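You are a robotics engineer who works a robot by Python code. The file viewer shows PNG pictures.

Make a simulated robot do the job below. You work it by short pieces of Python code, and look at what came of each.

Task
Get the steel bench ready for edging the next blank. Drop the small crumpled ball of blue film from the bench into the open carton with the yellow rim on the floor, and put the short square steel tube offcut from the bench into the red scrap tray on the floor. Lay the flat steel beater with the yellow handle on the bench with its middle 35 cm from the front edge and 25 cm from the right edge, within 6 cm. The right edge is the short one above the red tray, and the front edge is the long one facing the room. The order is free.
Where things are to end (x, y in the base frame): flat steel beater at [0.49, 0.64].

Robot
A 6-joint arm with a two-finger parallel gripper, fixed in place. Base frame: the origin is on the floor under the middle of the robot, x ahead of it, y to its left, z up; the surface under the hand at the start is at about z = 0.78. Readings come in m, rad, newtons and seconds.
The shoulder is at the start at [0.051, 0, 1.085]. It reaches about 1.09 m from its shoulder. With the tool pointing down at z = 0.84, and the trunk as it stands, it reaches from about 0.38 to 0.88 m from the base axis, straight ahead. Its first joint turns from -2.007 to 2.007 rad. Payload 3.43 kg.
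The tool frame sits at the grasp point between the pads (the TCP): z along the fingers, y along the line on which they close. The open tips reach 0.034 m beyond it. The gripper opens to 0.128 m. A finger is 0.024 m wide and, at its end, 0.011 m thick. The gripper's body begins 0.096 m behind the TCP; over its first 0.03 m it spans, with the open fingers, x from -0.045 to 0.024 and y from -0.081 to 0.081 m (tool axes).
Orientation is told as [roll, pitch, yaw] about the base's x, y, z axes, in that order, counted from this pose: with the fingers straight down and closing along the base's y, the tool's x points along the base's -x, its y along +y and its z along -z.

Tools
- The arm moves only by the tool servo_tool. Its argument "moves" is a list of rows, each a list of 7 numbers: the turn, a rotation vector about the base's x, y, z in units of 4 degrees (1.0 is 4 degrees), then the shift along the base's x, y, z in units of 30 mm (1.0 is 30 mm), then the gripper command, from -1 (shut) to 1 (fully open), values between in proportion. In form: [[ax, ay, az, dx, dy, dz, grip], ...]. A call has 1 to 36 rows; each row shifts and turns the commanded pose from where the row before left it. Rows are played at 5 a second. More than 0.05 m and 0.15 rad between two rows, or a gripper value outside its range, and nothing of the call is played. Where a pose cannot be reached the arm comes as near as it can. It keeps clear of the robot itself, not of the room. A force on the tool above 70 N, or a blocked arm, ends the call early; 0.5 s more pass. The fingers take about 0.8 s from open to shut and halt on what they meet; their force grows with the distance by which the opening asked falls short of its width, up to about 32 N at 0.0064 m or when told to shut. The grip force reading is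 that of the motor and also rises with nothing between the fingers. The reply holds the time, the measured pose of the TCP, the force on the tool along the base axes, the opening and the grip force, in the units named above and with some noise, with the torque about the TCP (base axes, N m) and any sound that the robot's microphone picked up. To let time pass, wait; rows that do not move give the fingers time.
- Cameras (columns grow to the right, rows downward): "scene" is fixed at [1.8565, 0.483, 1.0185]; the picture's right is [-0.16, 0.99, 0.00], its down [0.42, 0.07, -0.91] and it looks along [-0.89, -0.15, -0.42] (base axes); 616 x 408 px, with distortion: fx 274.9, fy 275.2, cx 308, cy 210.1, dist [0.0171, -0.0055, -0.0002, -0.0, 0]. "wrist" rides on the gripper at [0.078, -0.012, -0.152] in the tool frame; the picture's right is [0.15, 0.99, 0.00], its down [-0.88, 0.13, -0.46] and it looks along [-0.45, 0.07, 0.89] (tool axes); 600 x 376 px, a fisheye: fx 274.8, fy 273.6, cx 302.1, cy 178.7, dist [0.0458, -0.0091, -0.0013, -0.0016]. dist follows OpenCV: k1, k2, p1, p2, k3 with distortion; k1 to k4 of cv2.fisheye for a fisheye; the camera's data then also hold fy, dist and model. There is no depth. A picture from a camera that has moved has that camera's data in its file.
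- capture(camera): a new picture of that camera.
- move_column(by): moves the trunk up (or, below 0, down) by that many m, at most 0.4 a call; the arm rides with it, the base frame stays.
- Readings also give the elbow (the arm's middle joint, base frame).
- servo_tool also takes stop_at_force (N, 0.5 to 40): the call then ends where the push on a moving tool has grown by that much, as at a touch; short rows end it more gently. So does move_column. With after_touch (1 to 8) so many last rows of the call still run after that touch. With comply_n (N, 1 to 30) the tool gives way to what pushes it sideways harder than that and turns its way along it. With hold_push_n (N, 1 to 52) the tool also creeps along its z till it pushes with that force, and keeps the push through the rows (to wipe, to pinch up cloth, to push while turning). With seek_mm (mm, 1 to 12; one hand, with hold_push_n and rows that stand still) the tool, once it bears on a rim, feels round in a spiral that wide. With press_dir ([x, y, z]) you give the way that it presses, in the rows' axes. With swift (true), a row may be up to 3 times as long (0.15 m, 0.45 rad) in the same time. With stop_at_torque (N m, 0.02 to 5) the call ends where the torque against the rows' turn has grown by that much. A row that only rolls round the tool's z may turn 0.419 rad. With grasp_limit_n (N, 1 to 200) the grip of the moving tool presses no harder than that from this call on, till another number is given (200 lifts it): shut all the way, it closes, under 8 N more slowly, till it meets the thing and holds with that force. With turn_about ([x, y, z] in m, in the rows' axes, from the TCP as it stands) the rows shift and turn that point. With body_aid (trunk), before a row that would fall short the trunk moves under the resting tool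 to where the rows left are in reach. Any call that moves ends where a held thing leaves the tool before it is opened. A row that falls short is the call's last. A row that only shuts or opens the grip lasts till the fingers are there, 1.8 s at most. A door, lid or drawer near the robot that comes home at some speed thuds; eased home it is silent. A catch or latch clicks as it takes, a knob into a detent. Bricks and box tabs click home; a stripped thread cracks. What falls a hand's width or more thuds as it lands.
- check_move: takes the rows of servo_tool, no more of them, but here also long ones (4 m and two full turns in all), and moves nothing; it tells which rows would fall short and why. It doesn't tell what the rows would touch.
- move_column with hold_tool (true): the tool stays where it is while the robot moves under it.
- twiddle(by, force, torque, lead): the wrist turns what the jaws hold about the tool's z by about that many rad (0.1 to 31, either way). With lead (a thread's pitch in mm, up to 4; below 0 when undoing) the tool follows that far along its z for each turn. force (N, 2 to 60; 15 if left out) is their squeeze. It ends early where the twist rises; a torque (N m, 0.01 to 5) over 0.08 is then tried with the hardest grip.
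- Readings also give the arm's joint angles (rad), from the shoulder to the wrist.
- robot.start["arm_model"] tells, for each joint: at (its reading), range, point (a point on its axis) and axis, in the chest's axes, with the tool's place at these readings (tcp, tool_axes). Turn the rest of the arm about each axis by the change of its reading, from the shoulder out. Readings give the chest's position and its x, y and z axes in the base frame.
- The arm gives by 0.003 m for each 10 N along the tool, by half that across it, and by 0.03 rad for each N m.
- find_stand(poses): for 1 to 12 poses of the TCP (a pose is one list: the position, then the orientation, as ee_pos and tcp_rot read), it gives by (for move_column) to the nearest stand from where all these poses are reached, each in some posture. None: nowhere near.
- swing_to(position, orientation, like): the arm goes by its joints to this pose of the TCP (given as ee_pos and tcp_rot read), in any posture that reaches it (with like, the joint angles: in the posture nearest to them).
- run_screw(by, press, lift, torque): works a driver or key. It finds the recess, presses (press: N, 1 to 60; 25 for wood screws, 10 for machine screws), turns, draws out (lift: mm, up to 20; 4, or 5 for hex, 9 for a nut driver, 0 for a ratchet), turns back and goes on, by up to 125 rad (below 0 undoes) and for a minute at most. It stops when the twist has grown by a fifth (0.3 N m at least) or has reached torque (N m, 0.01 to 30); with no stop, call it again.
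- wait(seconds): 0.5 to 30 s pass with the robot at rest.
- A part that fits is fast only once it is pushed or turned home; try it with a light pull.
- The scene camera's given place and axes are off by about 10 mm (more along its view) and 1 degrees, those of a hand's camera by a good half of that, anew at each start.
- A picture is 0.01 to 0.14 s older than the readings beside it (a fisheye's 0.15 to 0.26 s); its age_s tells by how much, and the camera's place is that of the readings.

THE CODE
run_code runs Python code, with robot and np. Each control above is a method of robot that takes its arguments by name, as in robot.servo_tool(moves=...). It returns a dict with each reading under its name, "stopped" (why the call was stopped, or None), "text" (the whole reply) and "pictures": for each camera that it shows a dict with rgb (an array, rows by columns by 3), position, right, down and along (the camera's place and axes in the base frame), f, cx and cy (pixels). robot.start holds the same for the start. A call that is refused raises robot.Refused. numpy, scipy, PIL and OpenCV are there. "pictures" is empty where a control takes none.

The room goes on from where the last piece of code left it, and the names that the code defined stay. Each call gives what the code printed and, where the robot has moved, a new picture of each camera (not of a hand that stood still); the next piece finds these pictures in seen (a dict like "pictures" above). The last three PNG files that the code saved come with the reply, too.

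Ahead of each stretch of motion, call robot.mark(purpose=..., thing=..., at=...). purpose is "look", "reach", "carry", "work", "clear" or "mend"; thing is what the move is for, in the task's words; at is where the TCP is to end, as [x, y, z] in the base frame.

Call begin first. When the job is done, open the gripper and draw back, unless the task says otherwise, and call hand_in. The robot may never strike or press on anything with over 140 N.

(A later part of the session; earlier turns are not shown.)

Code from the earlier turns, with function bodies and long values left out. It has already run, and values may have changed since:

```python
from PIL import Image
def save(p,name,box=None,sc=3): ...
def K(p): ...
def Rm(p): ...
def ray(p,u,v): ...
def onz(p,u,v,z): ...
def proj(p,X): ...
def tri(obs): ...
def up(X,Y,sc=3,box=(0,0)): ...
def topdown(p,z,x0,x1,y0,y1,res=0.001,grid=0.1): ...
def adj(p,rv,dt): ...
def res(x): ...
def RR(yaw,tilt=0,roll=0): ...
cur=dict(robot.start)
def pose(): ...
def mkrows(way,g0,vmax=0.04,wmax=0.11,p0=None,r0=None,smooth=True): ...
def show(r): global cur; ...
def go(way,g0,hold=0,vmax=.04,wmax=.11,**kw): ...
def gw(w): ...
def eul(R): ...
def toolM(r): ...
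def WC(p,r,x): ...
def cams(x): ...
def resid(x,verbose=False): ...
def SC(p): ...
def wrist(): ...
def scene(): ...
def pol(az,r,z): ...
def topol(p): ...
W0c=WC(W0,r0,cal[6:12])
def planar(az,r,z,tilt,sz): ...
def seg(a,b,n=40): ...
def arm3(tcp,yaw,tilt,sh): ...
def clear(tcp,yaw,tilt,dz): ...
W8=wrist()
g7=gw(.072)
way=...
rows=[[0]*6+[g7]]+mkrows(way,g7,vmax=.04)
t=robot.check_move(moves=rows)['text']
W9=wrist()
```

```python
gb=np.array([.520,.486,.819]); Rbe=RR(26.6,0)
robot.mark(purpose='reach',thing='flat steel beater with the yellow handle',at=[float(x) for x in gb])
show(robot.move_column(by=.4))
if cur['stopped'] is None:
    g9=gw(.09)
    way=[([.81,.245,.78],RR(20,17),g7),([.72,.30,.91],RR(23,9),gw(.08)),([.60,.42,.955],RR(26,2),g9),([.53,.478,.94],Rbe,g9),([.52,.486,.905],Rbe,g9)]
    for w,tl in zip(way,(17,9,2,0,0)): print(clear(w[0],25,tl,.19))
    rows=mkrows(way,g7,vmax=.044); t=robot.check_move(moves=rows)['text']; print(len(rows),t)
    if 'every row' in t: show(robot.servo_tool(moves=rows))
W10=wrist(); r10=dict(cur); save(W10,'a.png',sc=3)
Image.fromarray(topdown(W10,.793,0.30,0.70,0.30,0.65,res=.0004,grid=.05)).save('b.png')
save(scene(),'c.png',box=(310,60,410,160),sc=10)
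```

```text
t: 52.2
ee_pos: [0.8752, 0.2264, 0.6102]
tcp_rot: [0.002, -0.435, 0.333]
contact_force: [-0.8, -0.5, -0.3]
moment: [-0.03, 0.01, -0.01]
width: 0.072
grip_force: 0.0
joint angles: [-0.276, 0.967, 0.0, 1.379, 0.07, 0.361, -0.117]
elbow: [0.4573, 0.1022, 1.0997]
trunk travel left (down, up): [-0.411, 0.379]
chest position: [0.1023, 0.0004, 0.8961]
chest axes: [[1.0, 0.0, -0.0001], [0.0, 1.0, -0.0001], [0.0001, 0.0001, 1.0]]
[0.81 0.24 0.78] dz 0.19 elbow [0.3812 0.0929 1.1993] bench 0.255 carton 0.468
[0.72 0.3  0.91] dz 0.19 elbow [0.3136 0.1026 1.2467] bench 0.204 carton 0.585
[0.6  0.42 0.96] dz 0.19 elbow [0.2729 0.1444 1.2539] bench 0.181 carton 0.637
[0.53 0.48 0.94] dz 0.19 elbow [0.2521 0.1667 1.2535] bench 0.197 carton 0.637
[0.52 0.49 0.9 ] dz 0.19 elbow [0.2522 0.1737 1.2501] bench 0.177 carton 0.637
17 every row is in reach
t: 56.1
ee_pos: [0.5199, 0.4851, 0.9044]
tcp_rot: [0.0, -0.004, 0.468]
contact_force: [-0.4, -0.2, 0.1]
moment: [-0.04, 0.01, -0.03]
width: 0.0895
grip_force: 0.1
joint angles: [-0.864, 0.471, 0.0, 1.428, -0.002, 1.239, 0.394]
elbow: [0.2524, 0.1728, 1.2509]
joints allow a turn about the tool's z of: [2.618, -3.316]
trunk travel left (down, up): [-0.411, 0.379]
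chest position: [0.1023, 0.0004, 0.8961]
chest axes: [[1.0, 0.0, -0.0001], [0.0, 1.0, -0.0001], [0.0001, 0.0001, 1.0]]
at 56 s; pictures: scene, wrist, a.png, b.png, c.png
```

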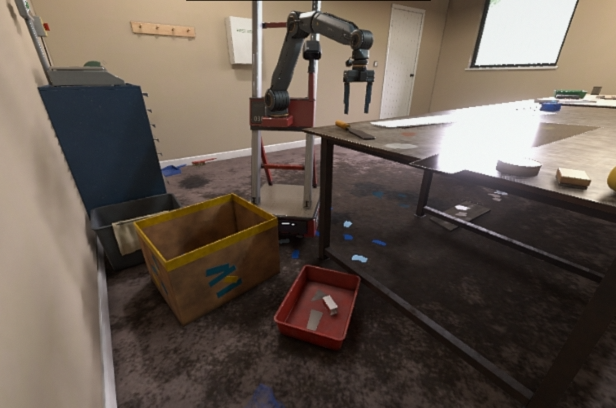

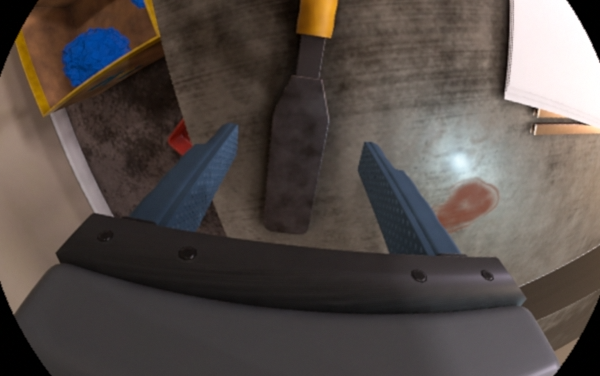

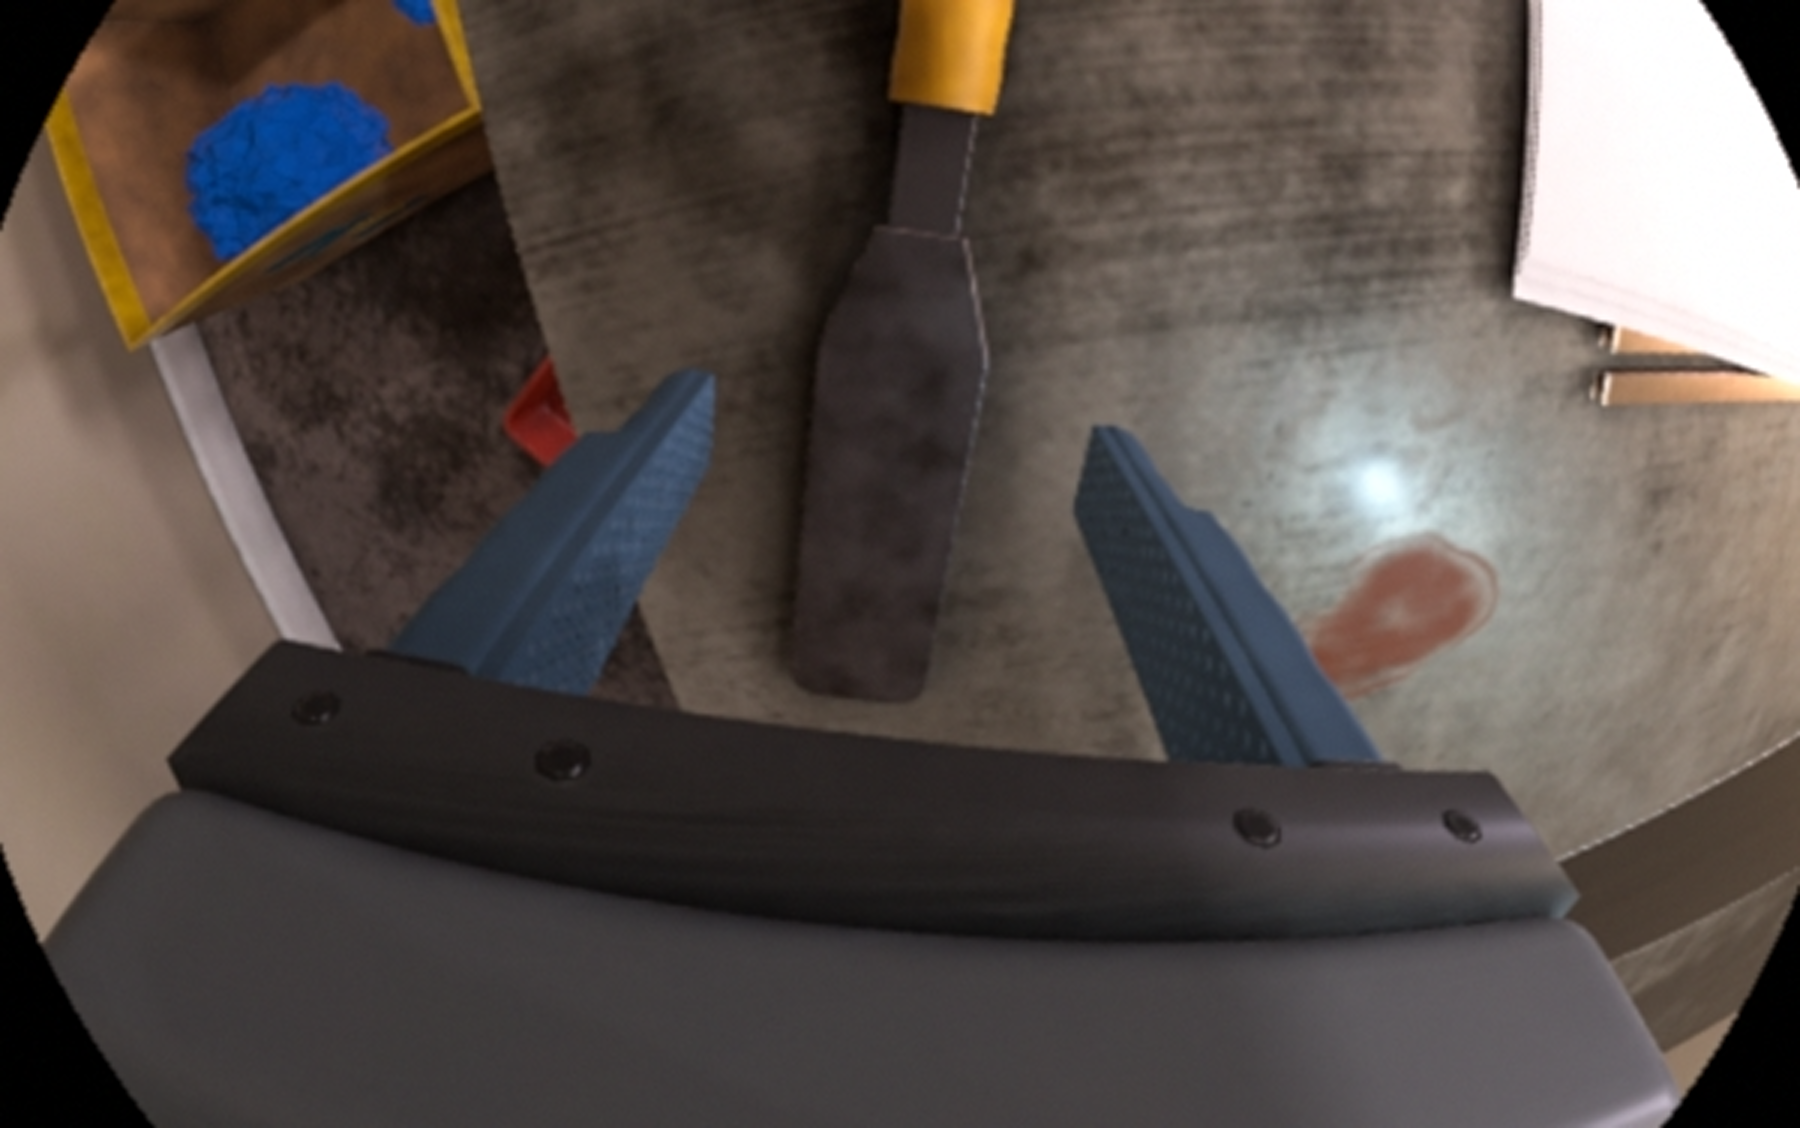

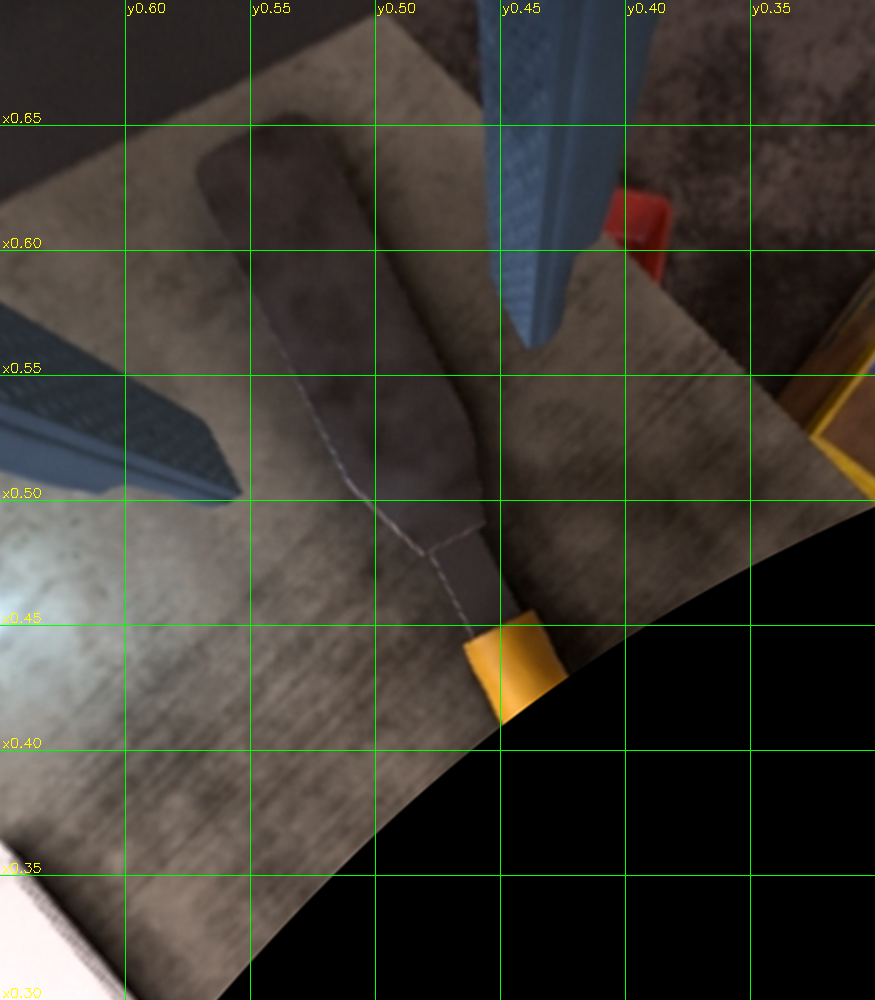

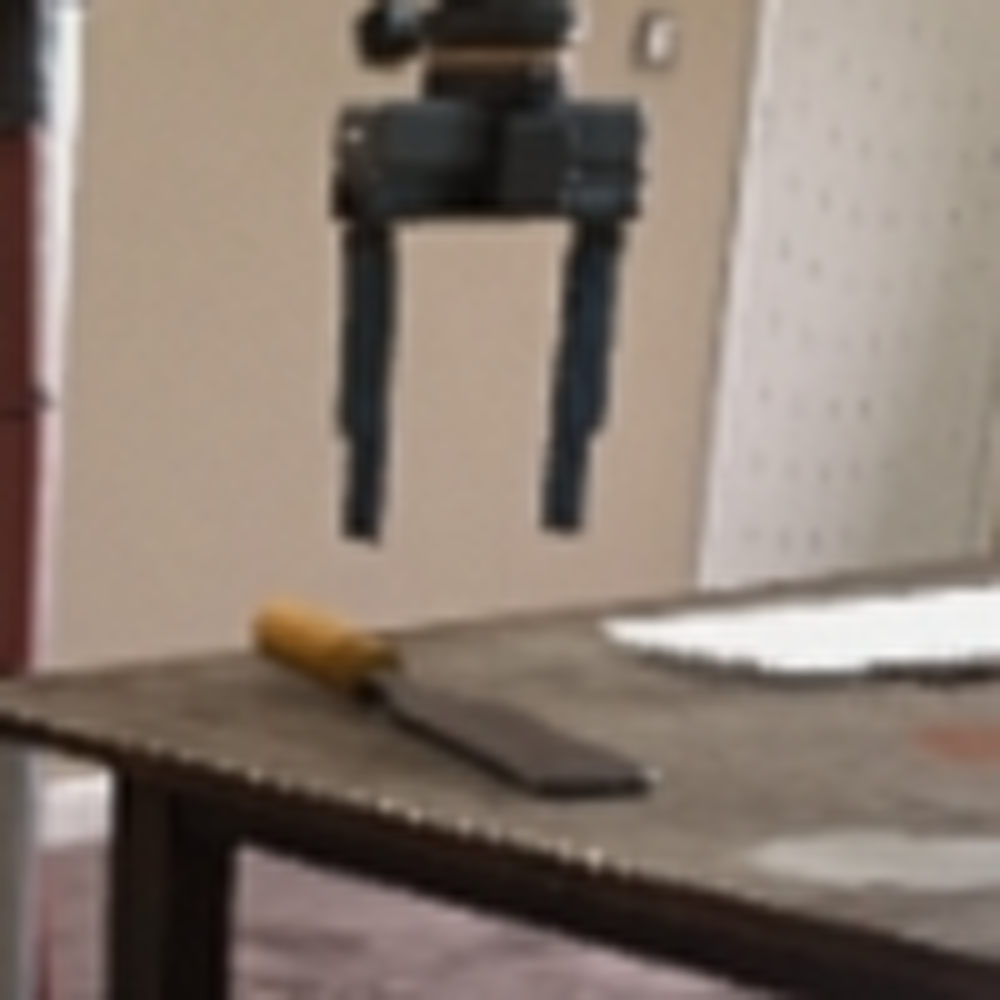

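```python
print('shoulder R',tri([(W10,*up(966,238)),(W0c,*up(992,474))]),'shoulder L',tri([(W10,*up(877,228)),(W0c,*up(940,486))]))
eL=[onz(W10,*up(*a),z) for a,z in [((818,365),.793),((793,665),.788)]]; eR=[onz(W10,*up(*a),z) for a,z in [((986,375),.793),((929,675),.788)]]
print(eL,eR)
m0=(eL[0]+eR[0])/2; m1=(eL[1]+eR[1])/2; ub=(m1-m0)[:2]; ub/=np.linalg.norm(ub); byaw=np.degrees(np.arctan2(ub[1],ub[0])); print(m0,m1,byaw)
hend=np.array([.337,.394]); tip=onz(W10,*up(858,698),.787)[:2]; mid=(hend+tip)/2; print('len',np.linalg.norm(tip-hend),'mid',mid,'s of m0',(m0[:2]-hend)@ub)
gb=np.r_[m0[:2]+ub*(.212-(m0[:2]-hend)@ub),.8168]; print(gb); Rbe=RR(byaw,0)
robot.mark(purpose='reach',thing='flat steel beater with the yellow handle',at=[float(x) for x in gb])
rows=mkrows([(gb+[0,0,.012],Rbe,gw(.08))],g9,vmax=.025)
rows[-1][5]-=.004/.03
rows+=[[0,0,0,0,0,-.005/.03,gw(.08)],[0,0,0,0,0,-.003/.03,gw(.08)],[0]*6+[gw(.08)]]
show(robot.servo_tool(moves=rows))
if abs(cur['contact_force'][2])<4:
    show(robot.servo_tool(moves=[[0]*6+[-1]],grasp_limit_n=200))
W11=wrist(); save(W11,'a.png',box=(180,0,420,280),sc=4); save(scene(),'c.png',box=(320,80,400,155),sc=12)
```

```text
shoulder R (array([0.4773, 0.4815, 0.7984]), [0.0011716719893077232, 0.0011716719893075727]) shoulder L (array([0.4911, 0.457 , 0.7917]), [5.368582697000797e-05, 5.3685826970142686e-05])
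[array([0.5386, 0.4663, 0.793 ]), array([0.6505, 0.5242, 0.788 ])] [array([0.5101, 0.513 , 0.793 ]), array([0.623 , 0.5716, 0.788 ])]
[0.5243 0.4896 0.793 ] [0.6367 0.5479 0.788 ] 27.38999673386816
len 0.35232466886217256 mid [0.4936 0.4746] s of m0 0.21034521147266866
[0.5258 0.4904 0.8168]
t: 58.1
ee_pos: [0.5259, 0.4918, 0.8153]
tcp_rot: [0.0, -0.003, 0.476]
contact_force: [0.2, -1.1, 0.0]
moment: [0.0, -0.02, 0.03]
width: 0.0808
grip_force: 0.0
joint angles: [-0.86, 0.559, 0.0, 1.506, 0.0, 1.075, 0.384]
elbow: [0.2696, 0.1968, 1.2284]
joints allow a turn about the tool's z of: [2.618, -3.316]
trunk travel left (down, up): [-0.411, 0.379]
chest position: [0.1023, 0.0004, 0.8961]
chest axes: [[1.0, 0.0, -0.0001], [0.0, 1.0, -0.0001], [0.0001, 0.0001, 1.0]]
t: 59.8
ee_pos: [0.526, 0.4918, 0.8152]
tcp_rot: [0.0, -0.003, 0.476]
contact_force: [-1.4, -1.0, 1.0]
mean force: [0.05, -0.26, 0.14]
moment: [-0.03, 0.1, 0.05]
width: 0.0557
grip_force: 31.9
joint angles: [-0.86, 0.559, 0.0, 1.506, 0.0, 1.075, 0.384]
elbow: [0.2713, 0.1958, 1.2299]
joints allow a turn about the tool's z of: [2.618, -3.316]
trunk travel left (down, up): [-0.411, 0.379]
chest position: [0.1023, 0.0004, 0.8961]
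chest axes: [[1.0, 0.0, -0.0001], [0.0, 1.0, -0.0002], [0.0001, 0.0002, 1.0]]
at 60 s; pictures: scene, wrist, a.png, c.png
```

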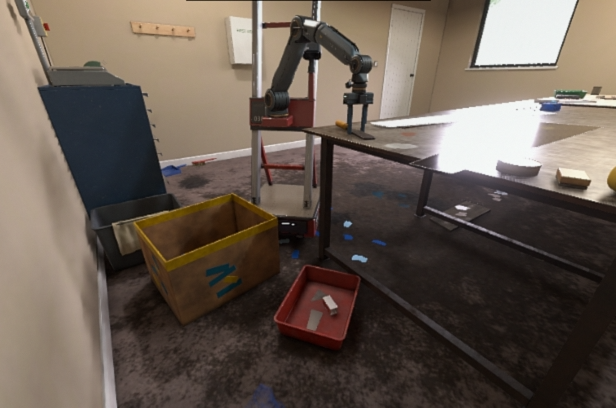

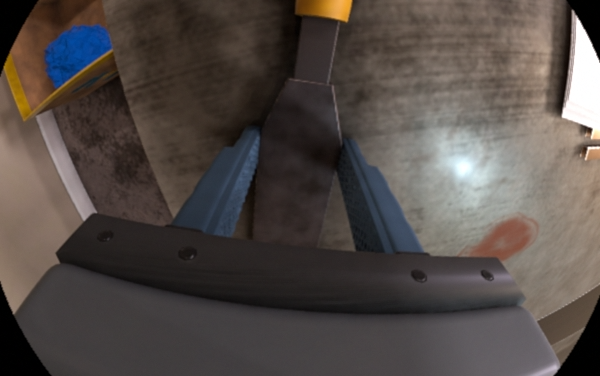

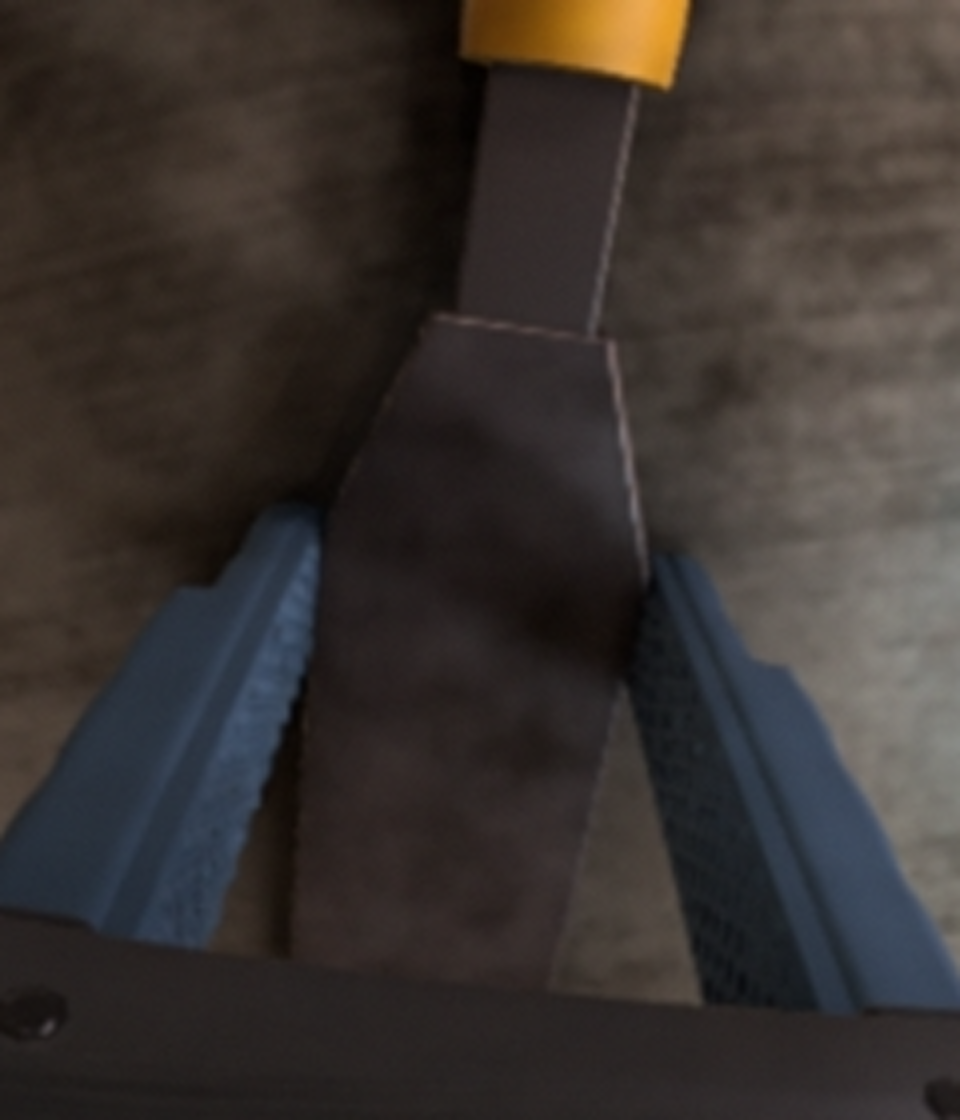

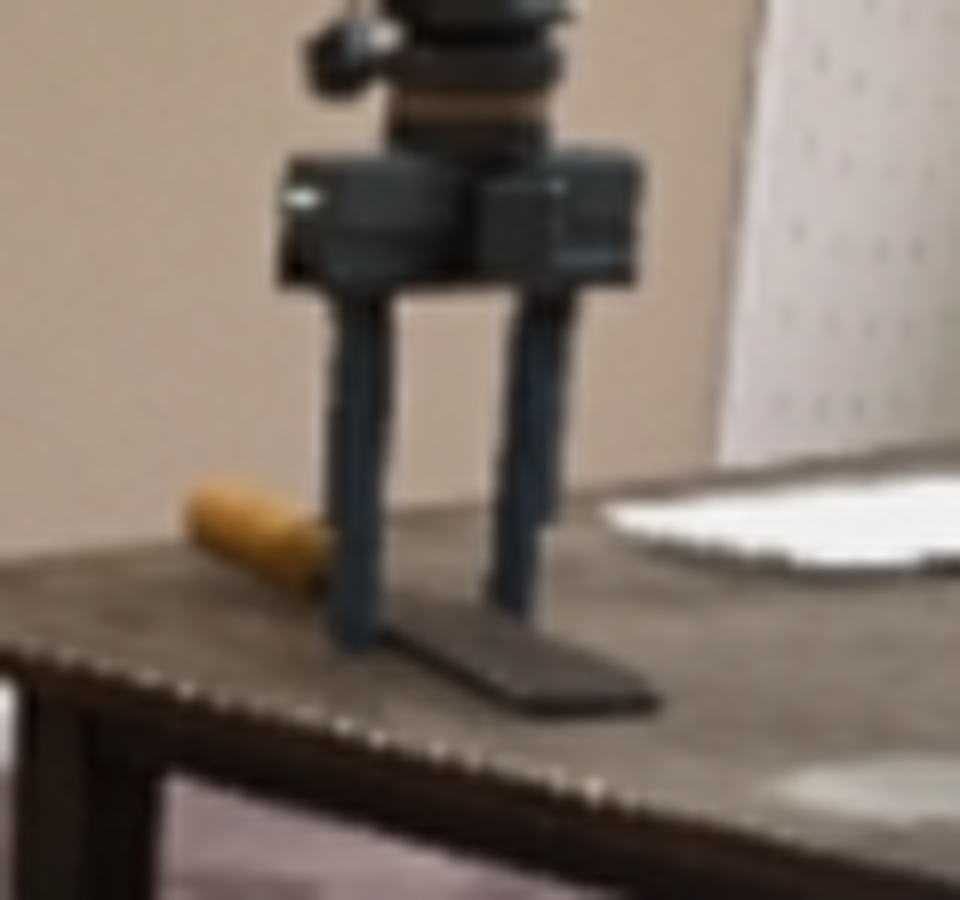

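```python
p,Rh=pose(); zg=p[2]; pl=p+np.r_[np.array([.49,.64])-mid-[0,.001],0]; print(pl)
robot.mark(purpose='carry',thing='flat steel beater with the yellow handle',at=[float(x) for x in pl])
way=[(p+[0,.003,.035],Rh,-1),((p+pl)/2+[0,0,.05],Rh,-1),(pl+[0,-.005,.035],Rh,-1),(pl+[0,0,.014],Rh,-1)]
rows=mkrows(way,-1,vmax=.022); t=robot.check_move(moves=rows)['text']; print(len(rows),t)
if 'every row' in t: show(robot.servo_tool(moves=rows))
W12=wrist(); save(W12,'a.png',sc=2); save(scene(),'c.png',box=(340,80,440,155),sc=10)
```

```text
[0.5224 0.6562 0.8152]
12 every row is in reach
t: 62.5
ee_pos: [0.5221, 0.6563, 0.8309]
tcp_rot: [-0.001, -0.003, 0.476]
contact_force: [0.2, -0.1, -10.1]
moment: [0.01, 0.02, -0.05]
width: 0.0557
grip_force: 31.9
joint angles: [-1.004, 0.911, 0.0, 0.846, -0.002, 1.382, 0.527]
elbow: [0.2965, 0.301, 1.1241]
joints allow a turn about the tool's z of: [2.443, -3.491]
trunk travel left (down, up): [-0.411, 0.379]
chest position: [0.1025, 0.0007, 0.896]
chest axes: [[1.0, 0.0, -0.0003], [0.0, 1.0, -0.0005], [0.0003, 0.0005, 1.0]]
at 63 s; pictures: scene, wrist, a.png, c.png
```

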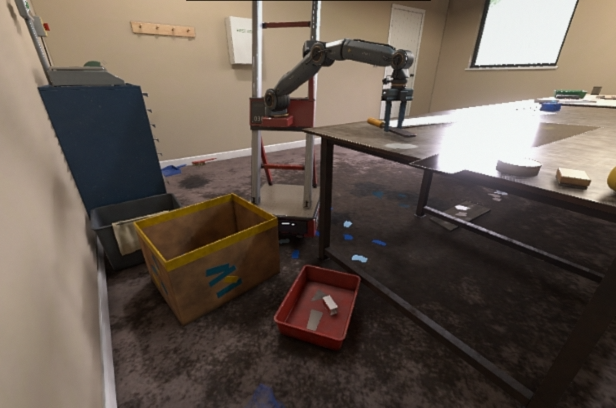

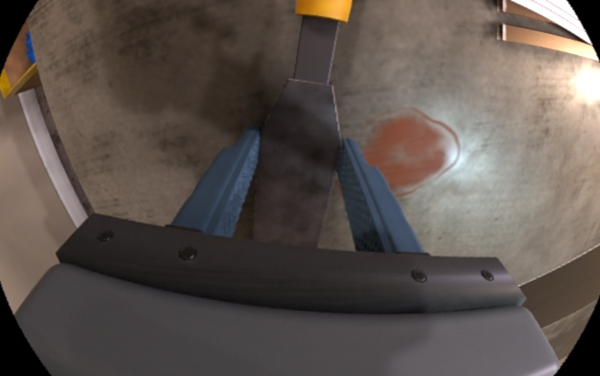

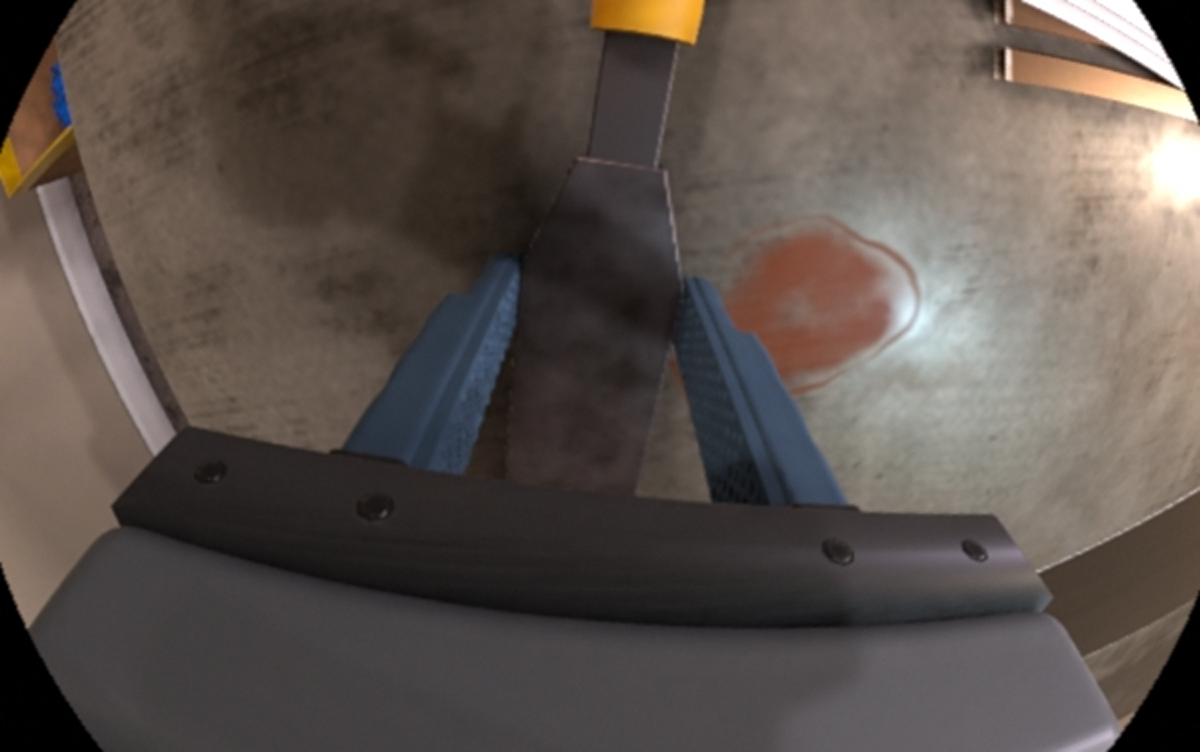

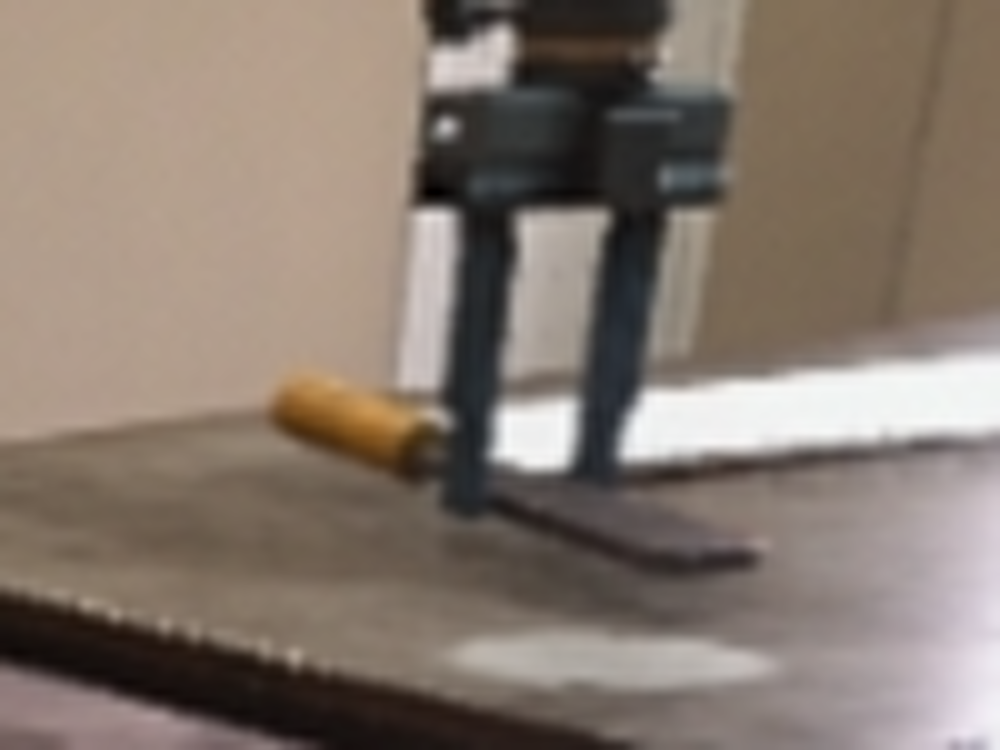

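```python
robot.mark(purpose='carry',thing='flat steel beater with the yellow handle',at=[float(x) for x in pl])
show(robot.servo_tool(moves=[[0,0,0,0,0,-.004/.03,-1]]*2+[[0,0,0,0,0,-.002/.03,-1]]*5,stop_at_force=8))
```

```text
t: 64.2
ee_pos: [0.522, 0.655, 0.8156]
tcp_rot: [0.0, -0.003, 0.476]
contact_force: [-0.3, 1.7, -4.6]
moment: [0.1, -0.12, 0.02]
width: 0.0557
grip_force: 31.5
joint angles: [-1.002, 0.915, 0.0, 0.876, 0.0, 1.347, 0.525]
elbow: [0.2963, 0.3053, 1.1219]
joints allow a turn about the tool's z of: [2.443, -3.491]
trunk travel left (down, up): [-0.411, 0.379]
chest position: [0.1023, 0.0006, 0.8961]
chest axes: [[1.0, 0.0, -0.0001], [0.0, 1.0, -0.0003], [0.0001, 0.0003, 1.0]]
at 64 s; pictures: scene, wrist
```

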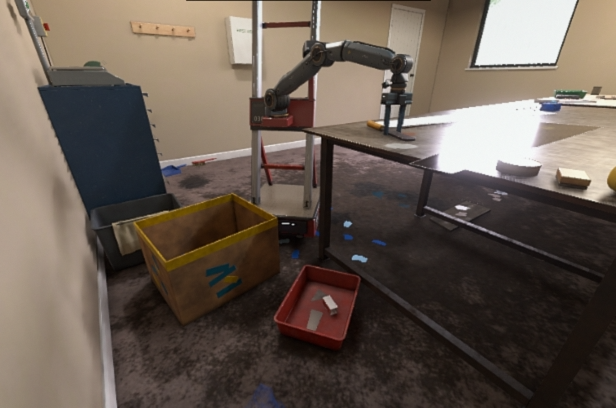

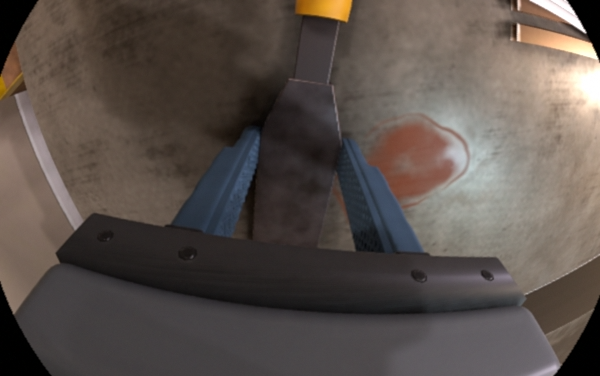

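```python
p,Rh=pose(); endp=np.array([.43,.57,1.02])
robot.mark(purpose='clear',thing='flat steel beater with the yellow handle',at=[float(x) for x in endp])
rows=[[0]*6+[g9]]+mkrows([(p+[-.003,-.004,.07],Rh,gw(.1)),(endp,Rh,1)],g9,vmax=.04)
t=robot.check_move(moves=rows)['text']; print(t)
if 'every row' in t: show(robot.servo_tool(moves=rows))
W13=wrist(); S13=scene(); save(W13,'a.png',sc=3); save(S13,'c.png',sc=3)
Image.fromarray(topdown(W13,.793,0.15,0.80,0.15,0.9,res=.0007,grid=.05)).save('b.png')
```

```text
every row is in reach
t: 69.0
ee_pos: [0.4315, 0.5701, 1.017]
tcp_rot: [-0.002, 0.002, 0.477]
contact_force: [0.4, -0.2, -0.1]
moment: [-0.03, 0.01, -0.02]
width: 0.1264
grip_force: 0.0
joint angles: [-1.051, 0.496, 0.0, 1.119, 0.0, 1.531, 0.574]
elbow: [0.2206, 0.2043, 1.2461]
joints allow a turn about the tool's z of: [2.443, -3.491]
trunk travel left (down, up): [-0.41, 0.38]
chest position: [0.1023, 0.0004, 0.8961]
chest axes: [[1.0, 0.0, 0.0], [0.0, 1.0, -0.0001], [0.0, 0.0001, 1.0]]
at 69 s; pictures: scene, wrist, a.png, c.png, b.png
```

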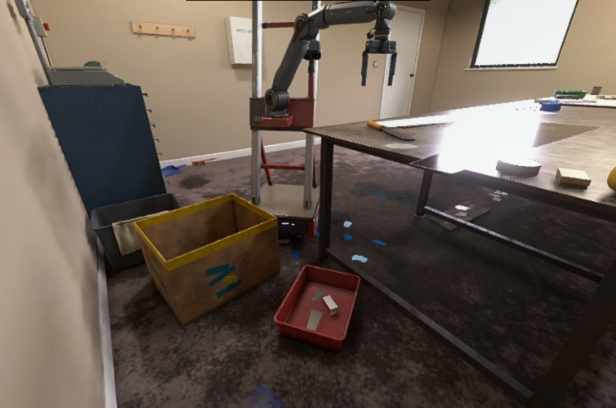

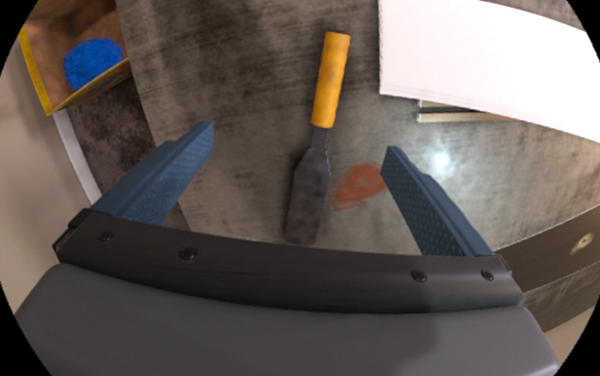

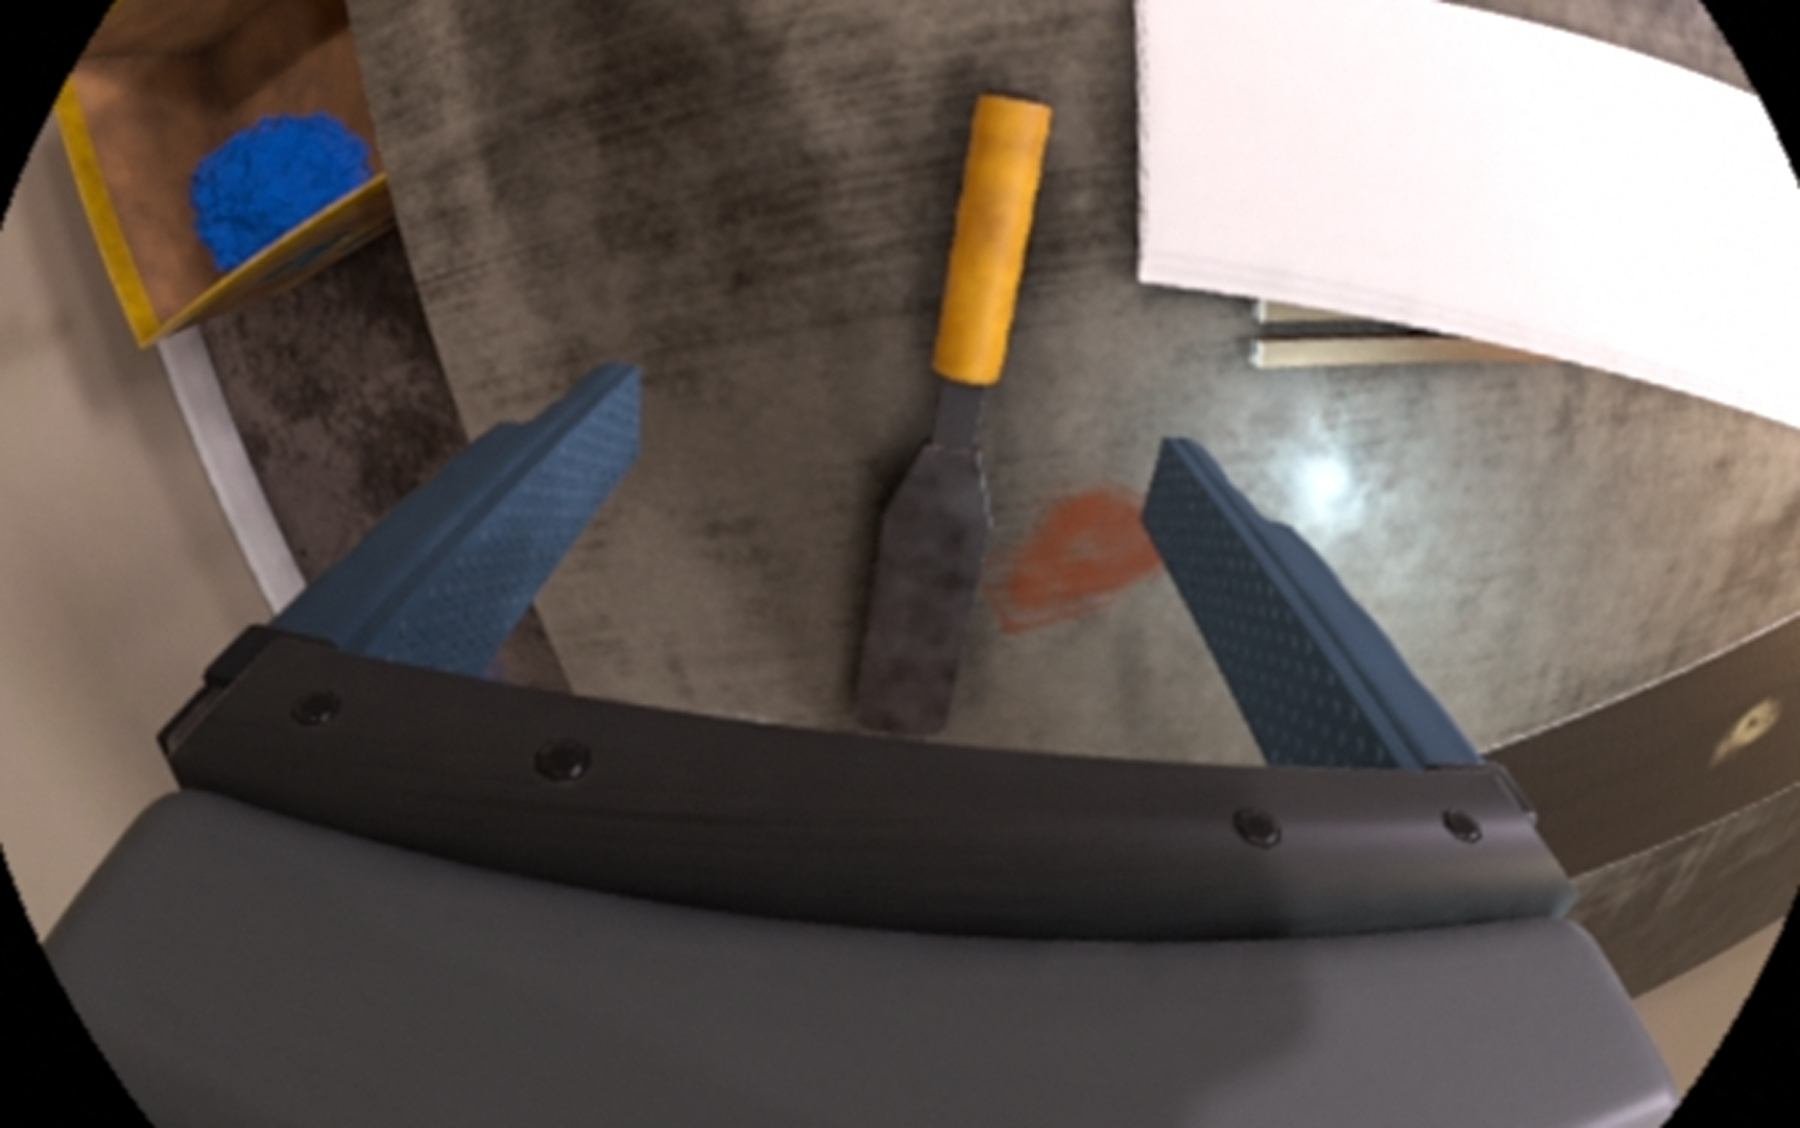

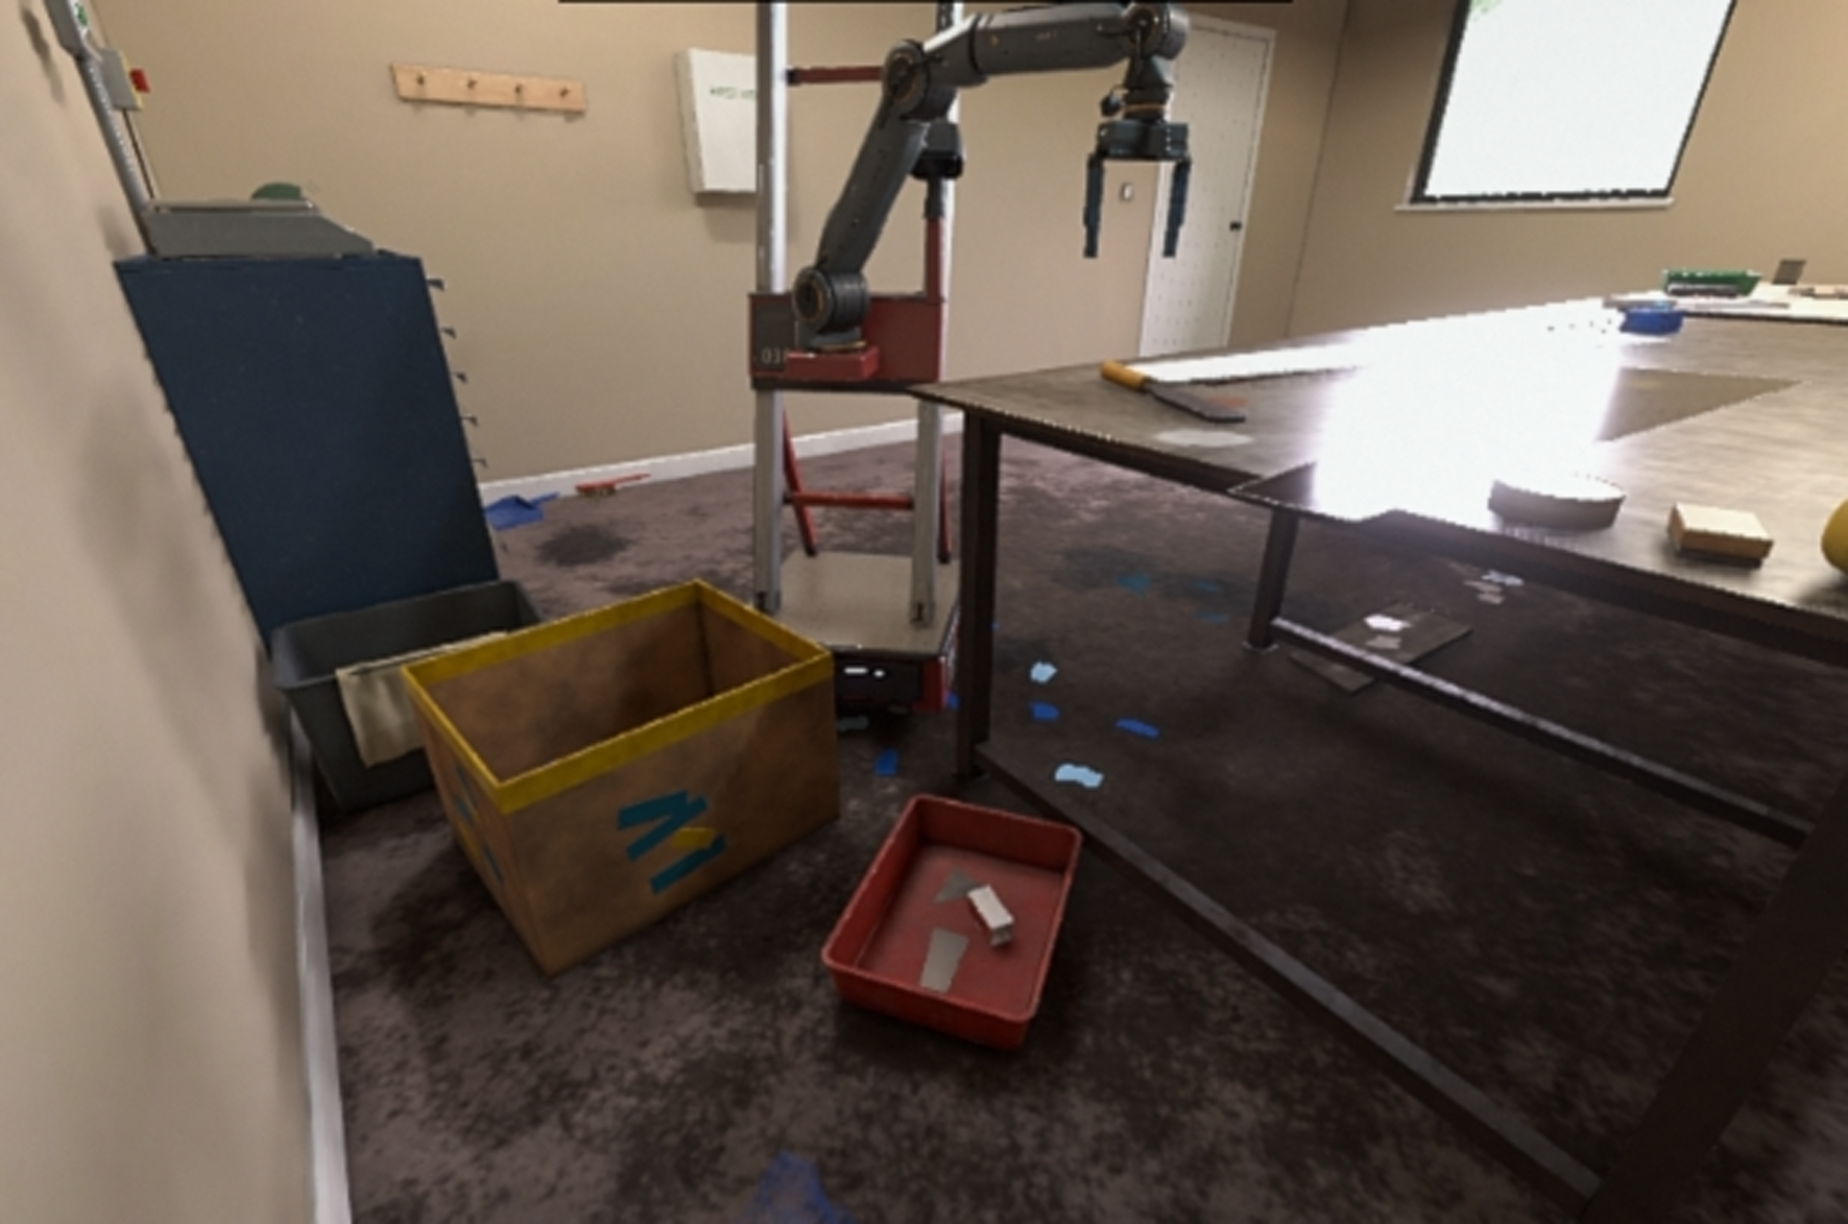

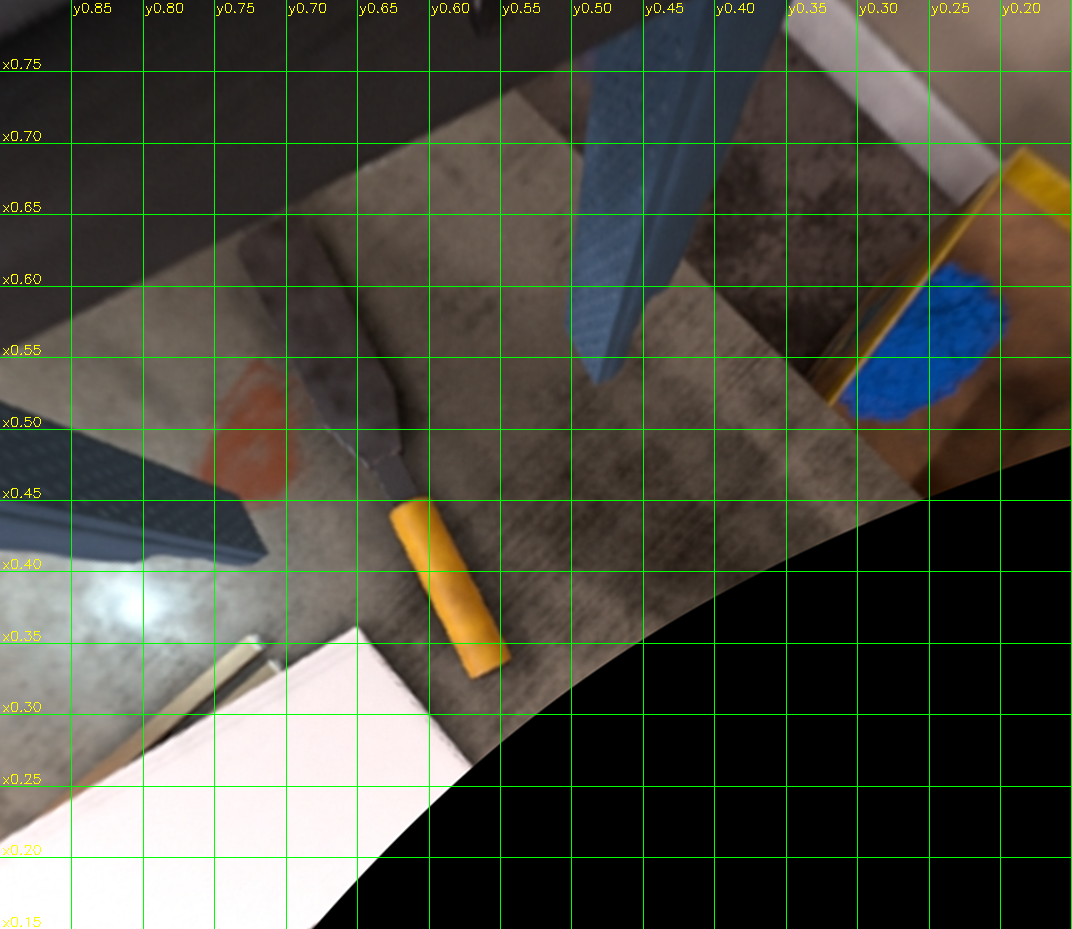

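```python
a=onz(W13,*up(1014,100),.803)[:2]; b=onz(W13,*up(902,735),.787)[:2]; m=(a+b)/2
print('ends',a,b,'middle',m,'off goal',np.linalg.norm(m-[.49,.64]))
def dist(P1,P2): u=(P2-P1)[:2]; u/=np.linalg.norm(u); v=m-P1[:2]; return abs(u[0]*v[1]-u[1]*v[0])
c=onz(W0c,*up(525,316),.78)
print('from right edge',dist(c,onz(W0c,*up(915,738),.78)),'from front edge',dist(c,onz(W0c,*up(885,0),.78)))
```

```text
ends [0.3335 0.555 ] [0.6472 0.7203] middle [0.4903 0.6377] off goal 0.0023366301108448933
from right edge 0.25336821493804706 from front edge 0.3451404702928129
at 69 s; pictures: none, as the robot has not moved
```

Request:
hand_in()

```text
Handed in.
```

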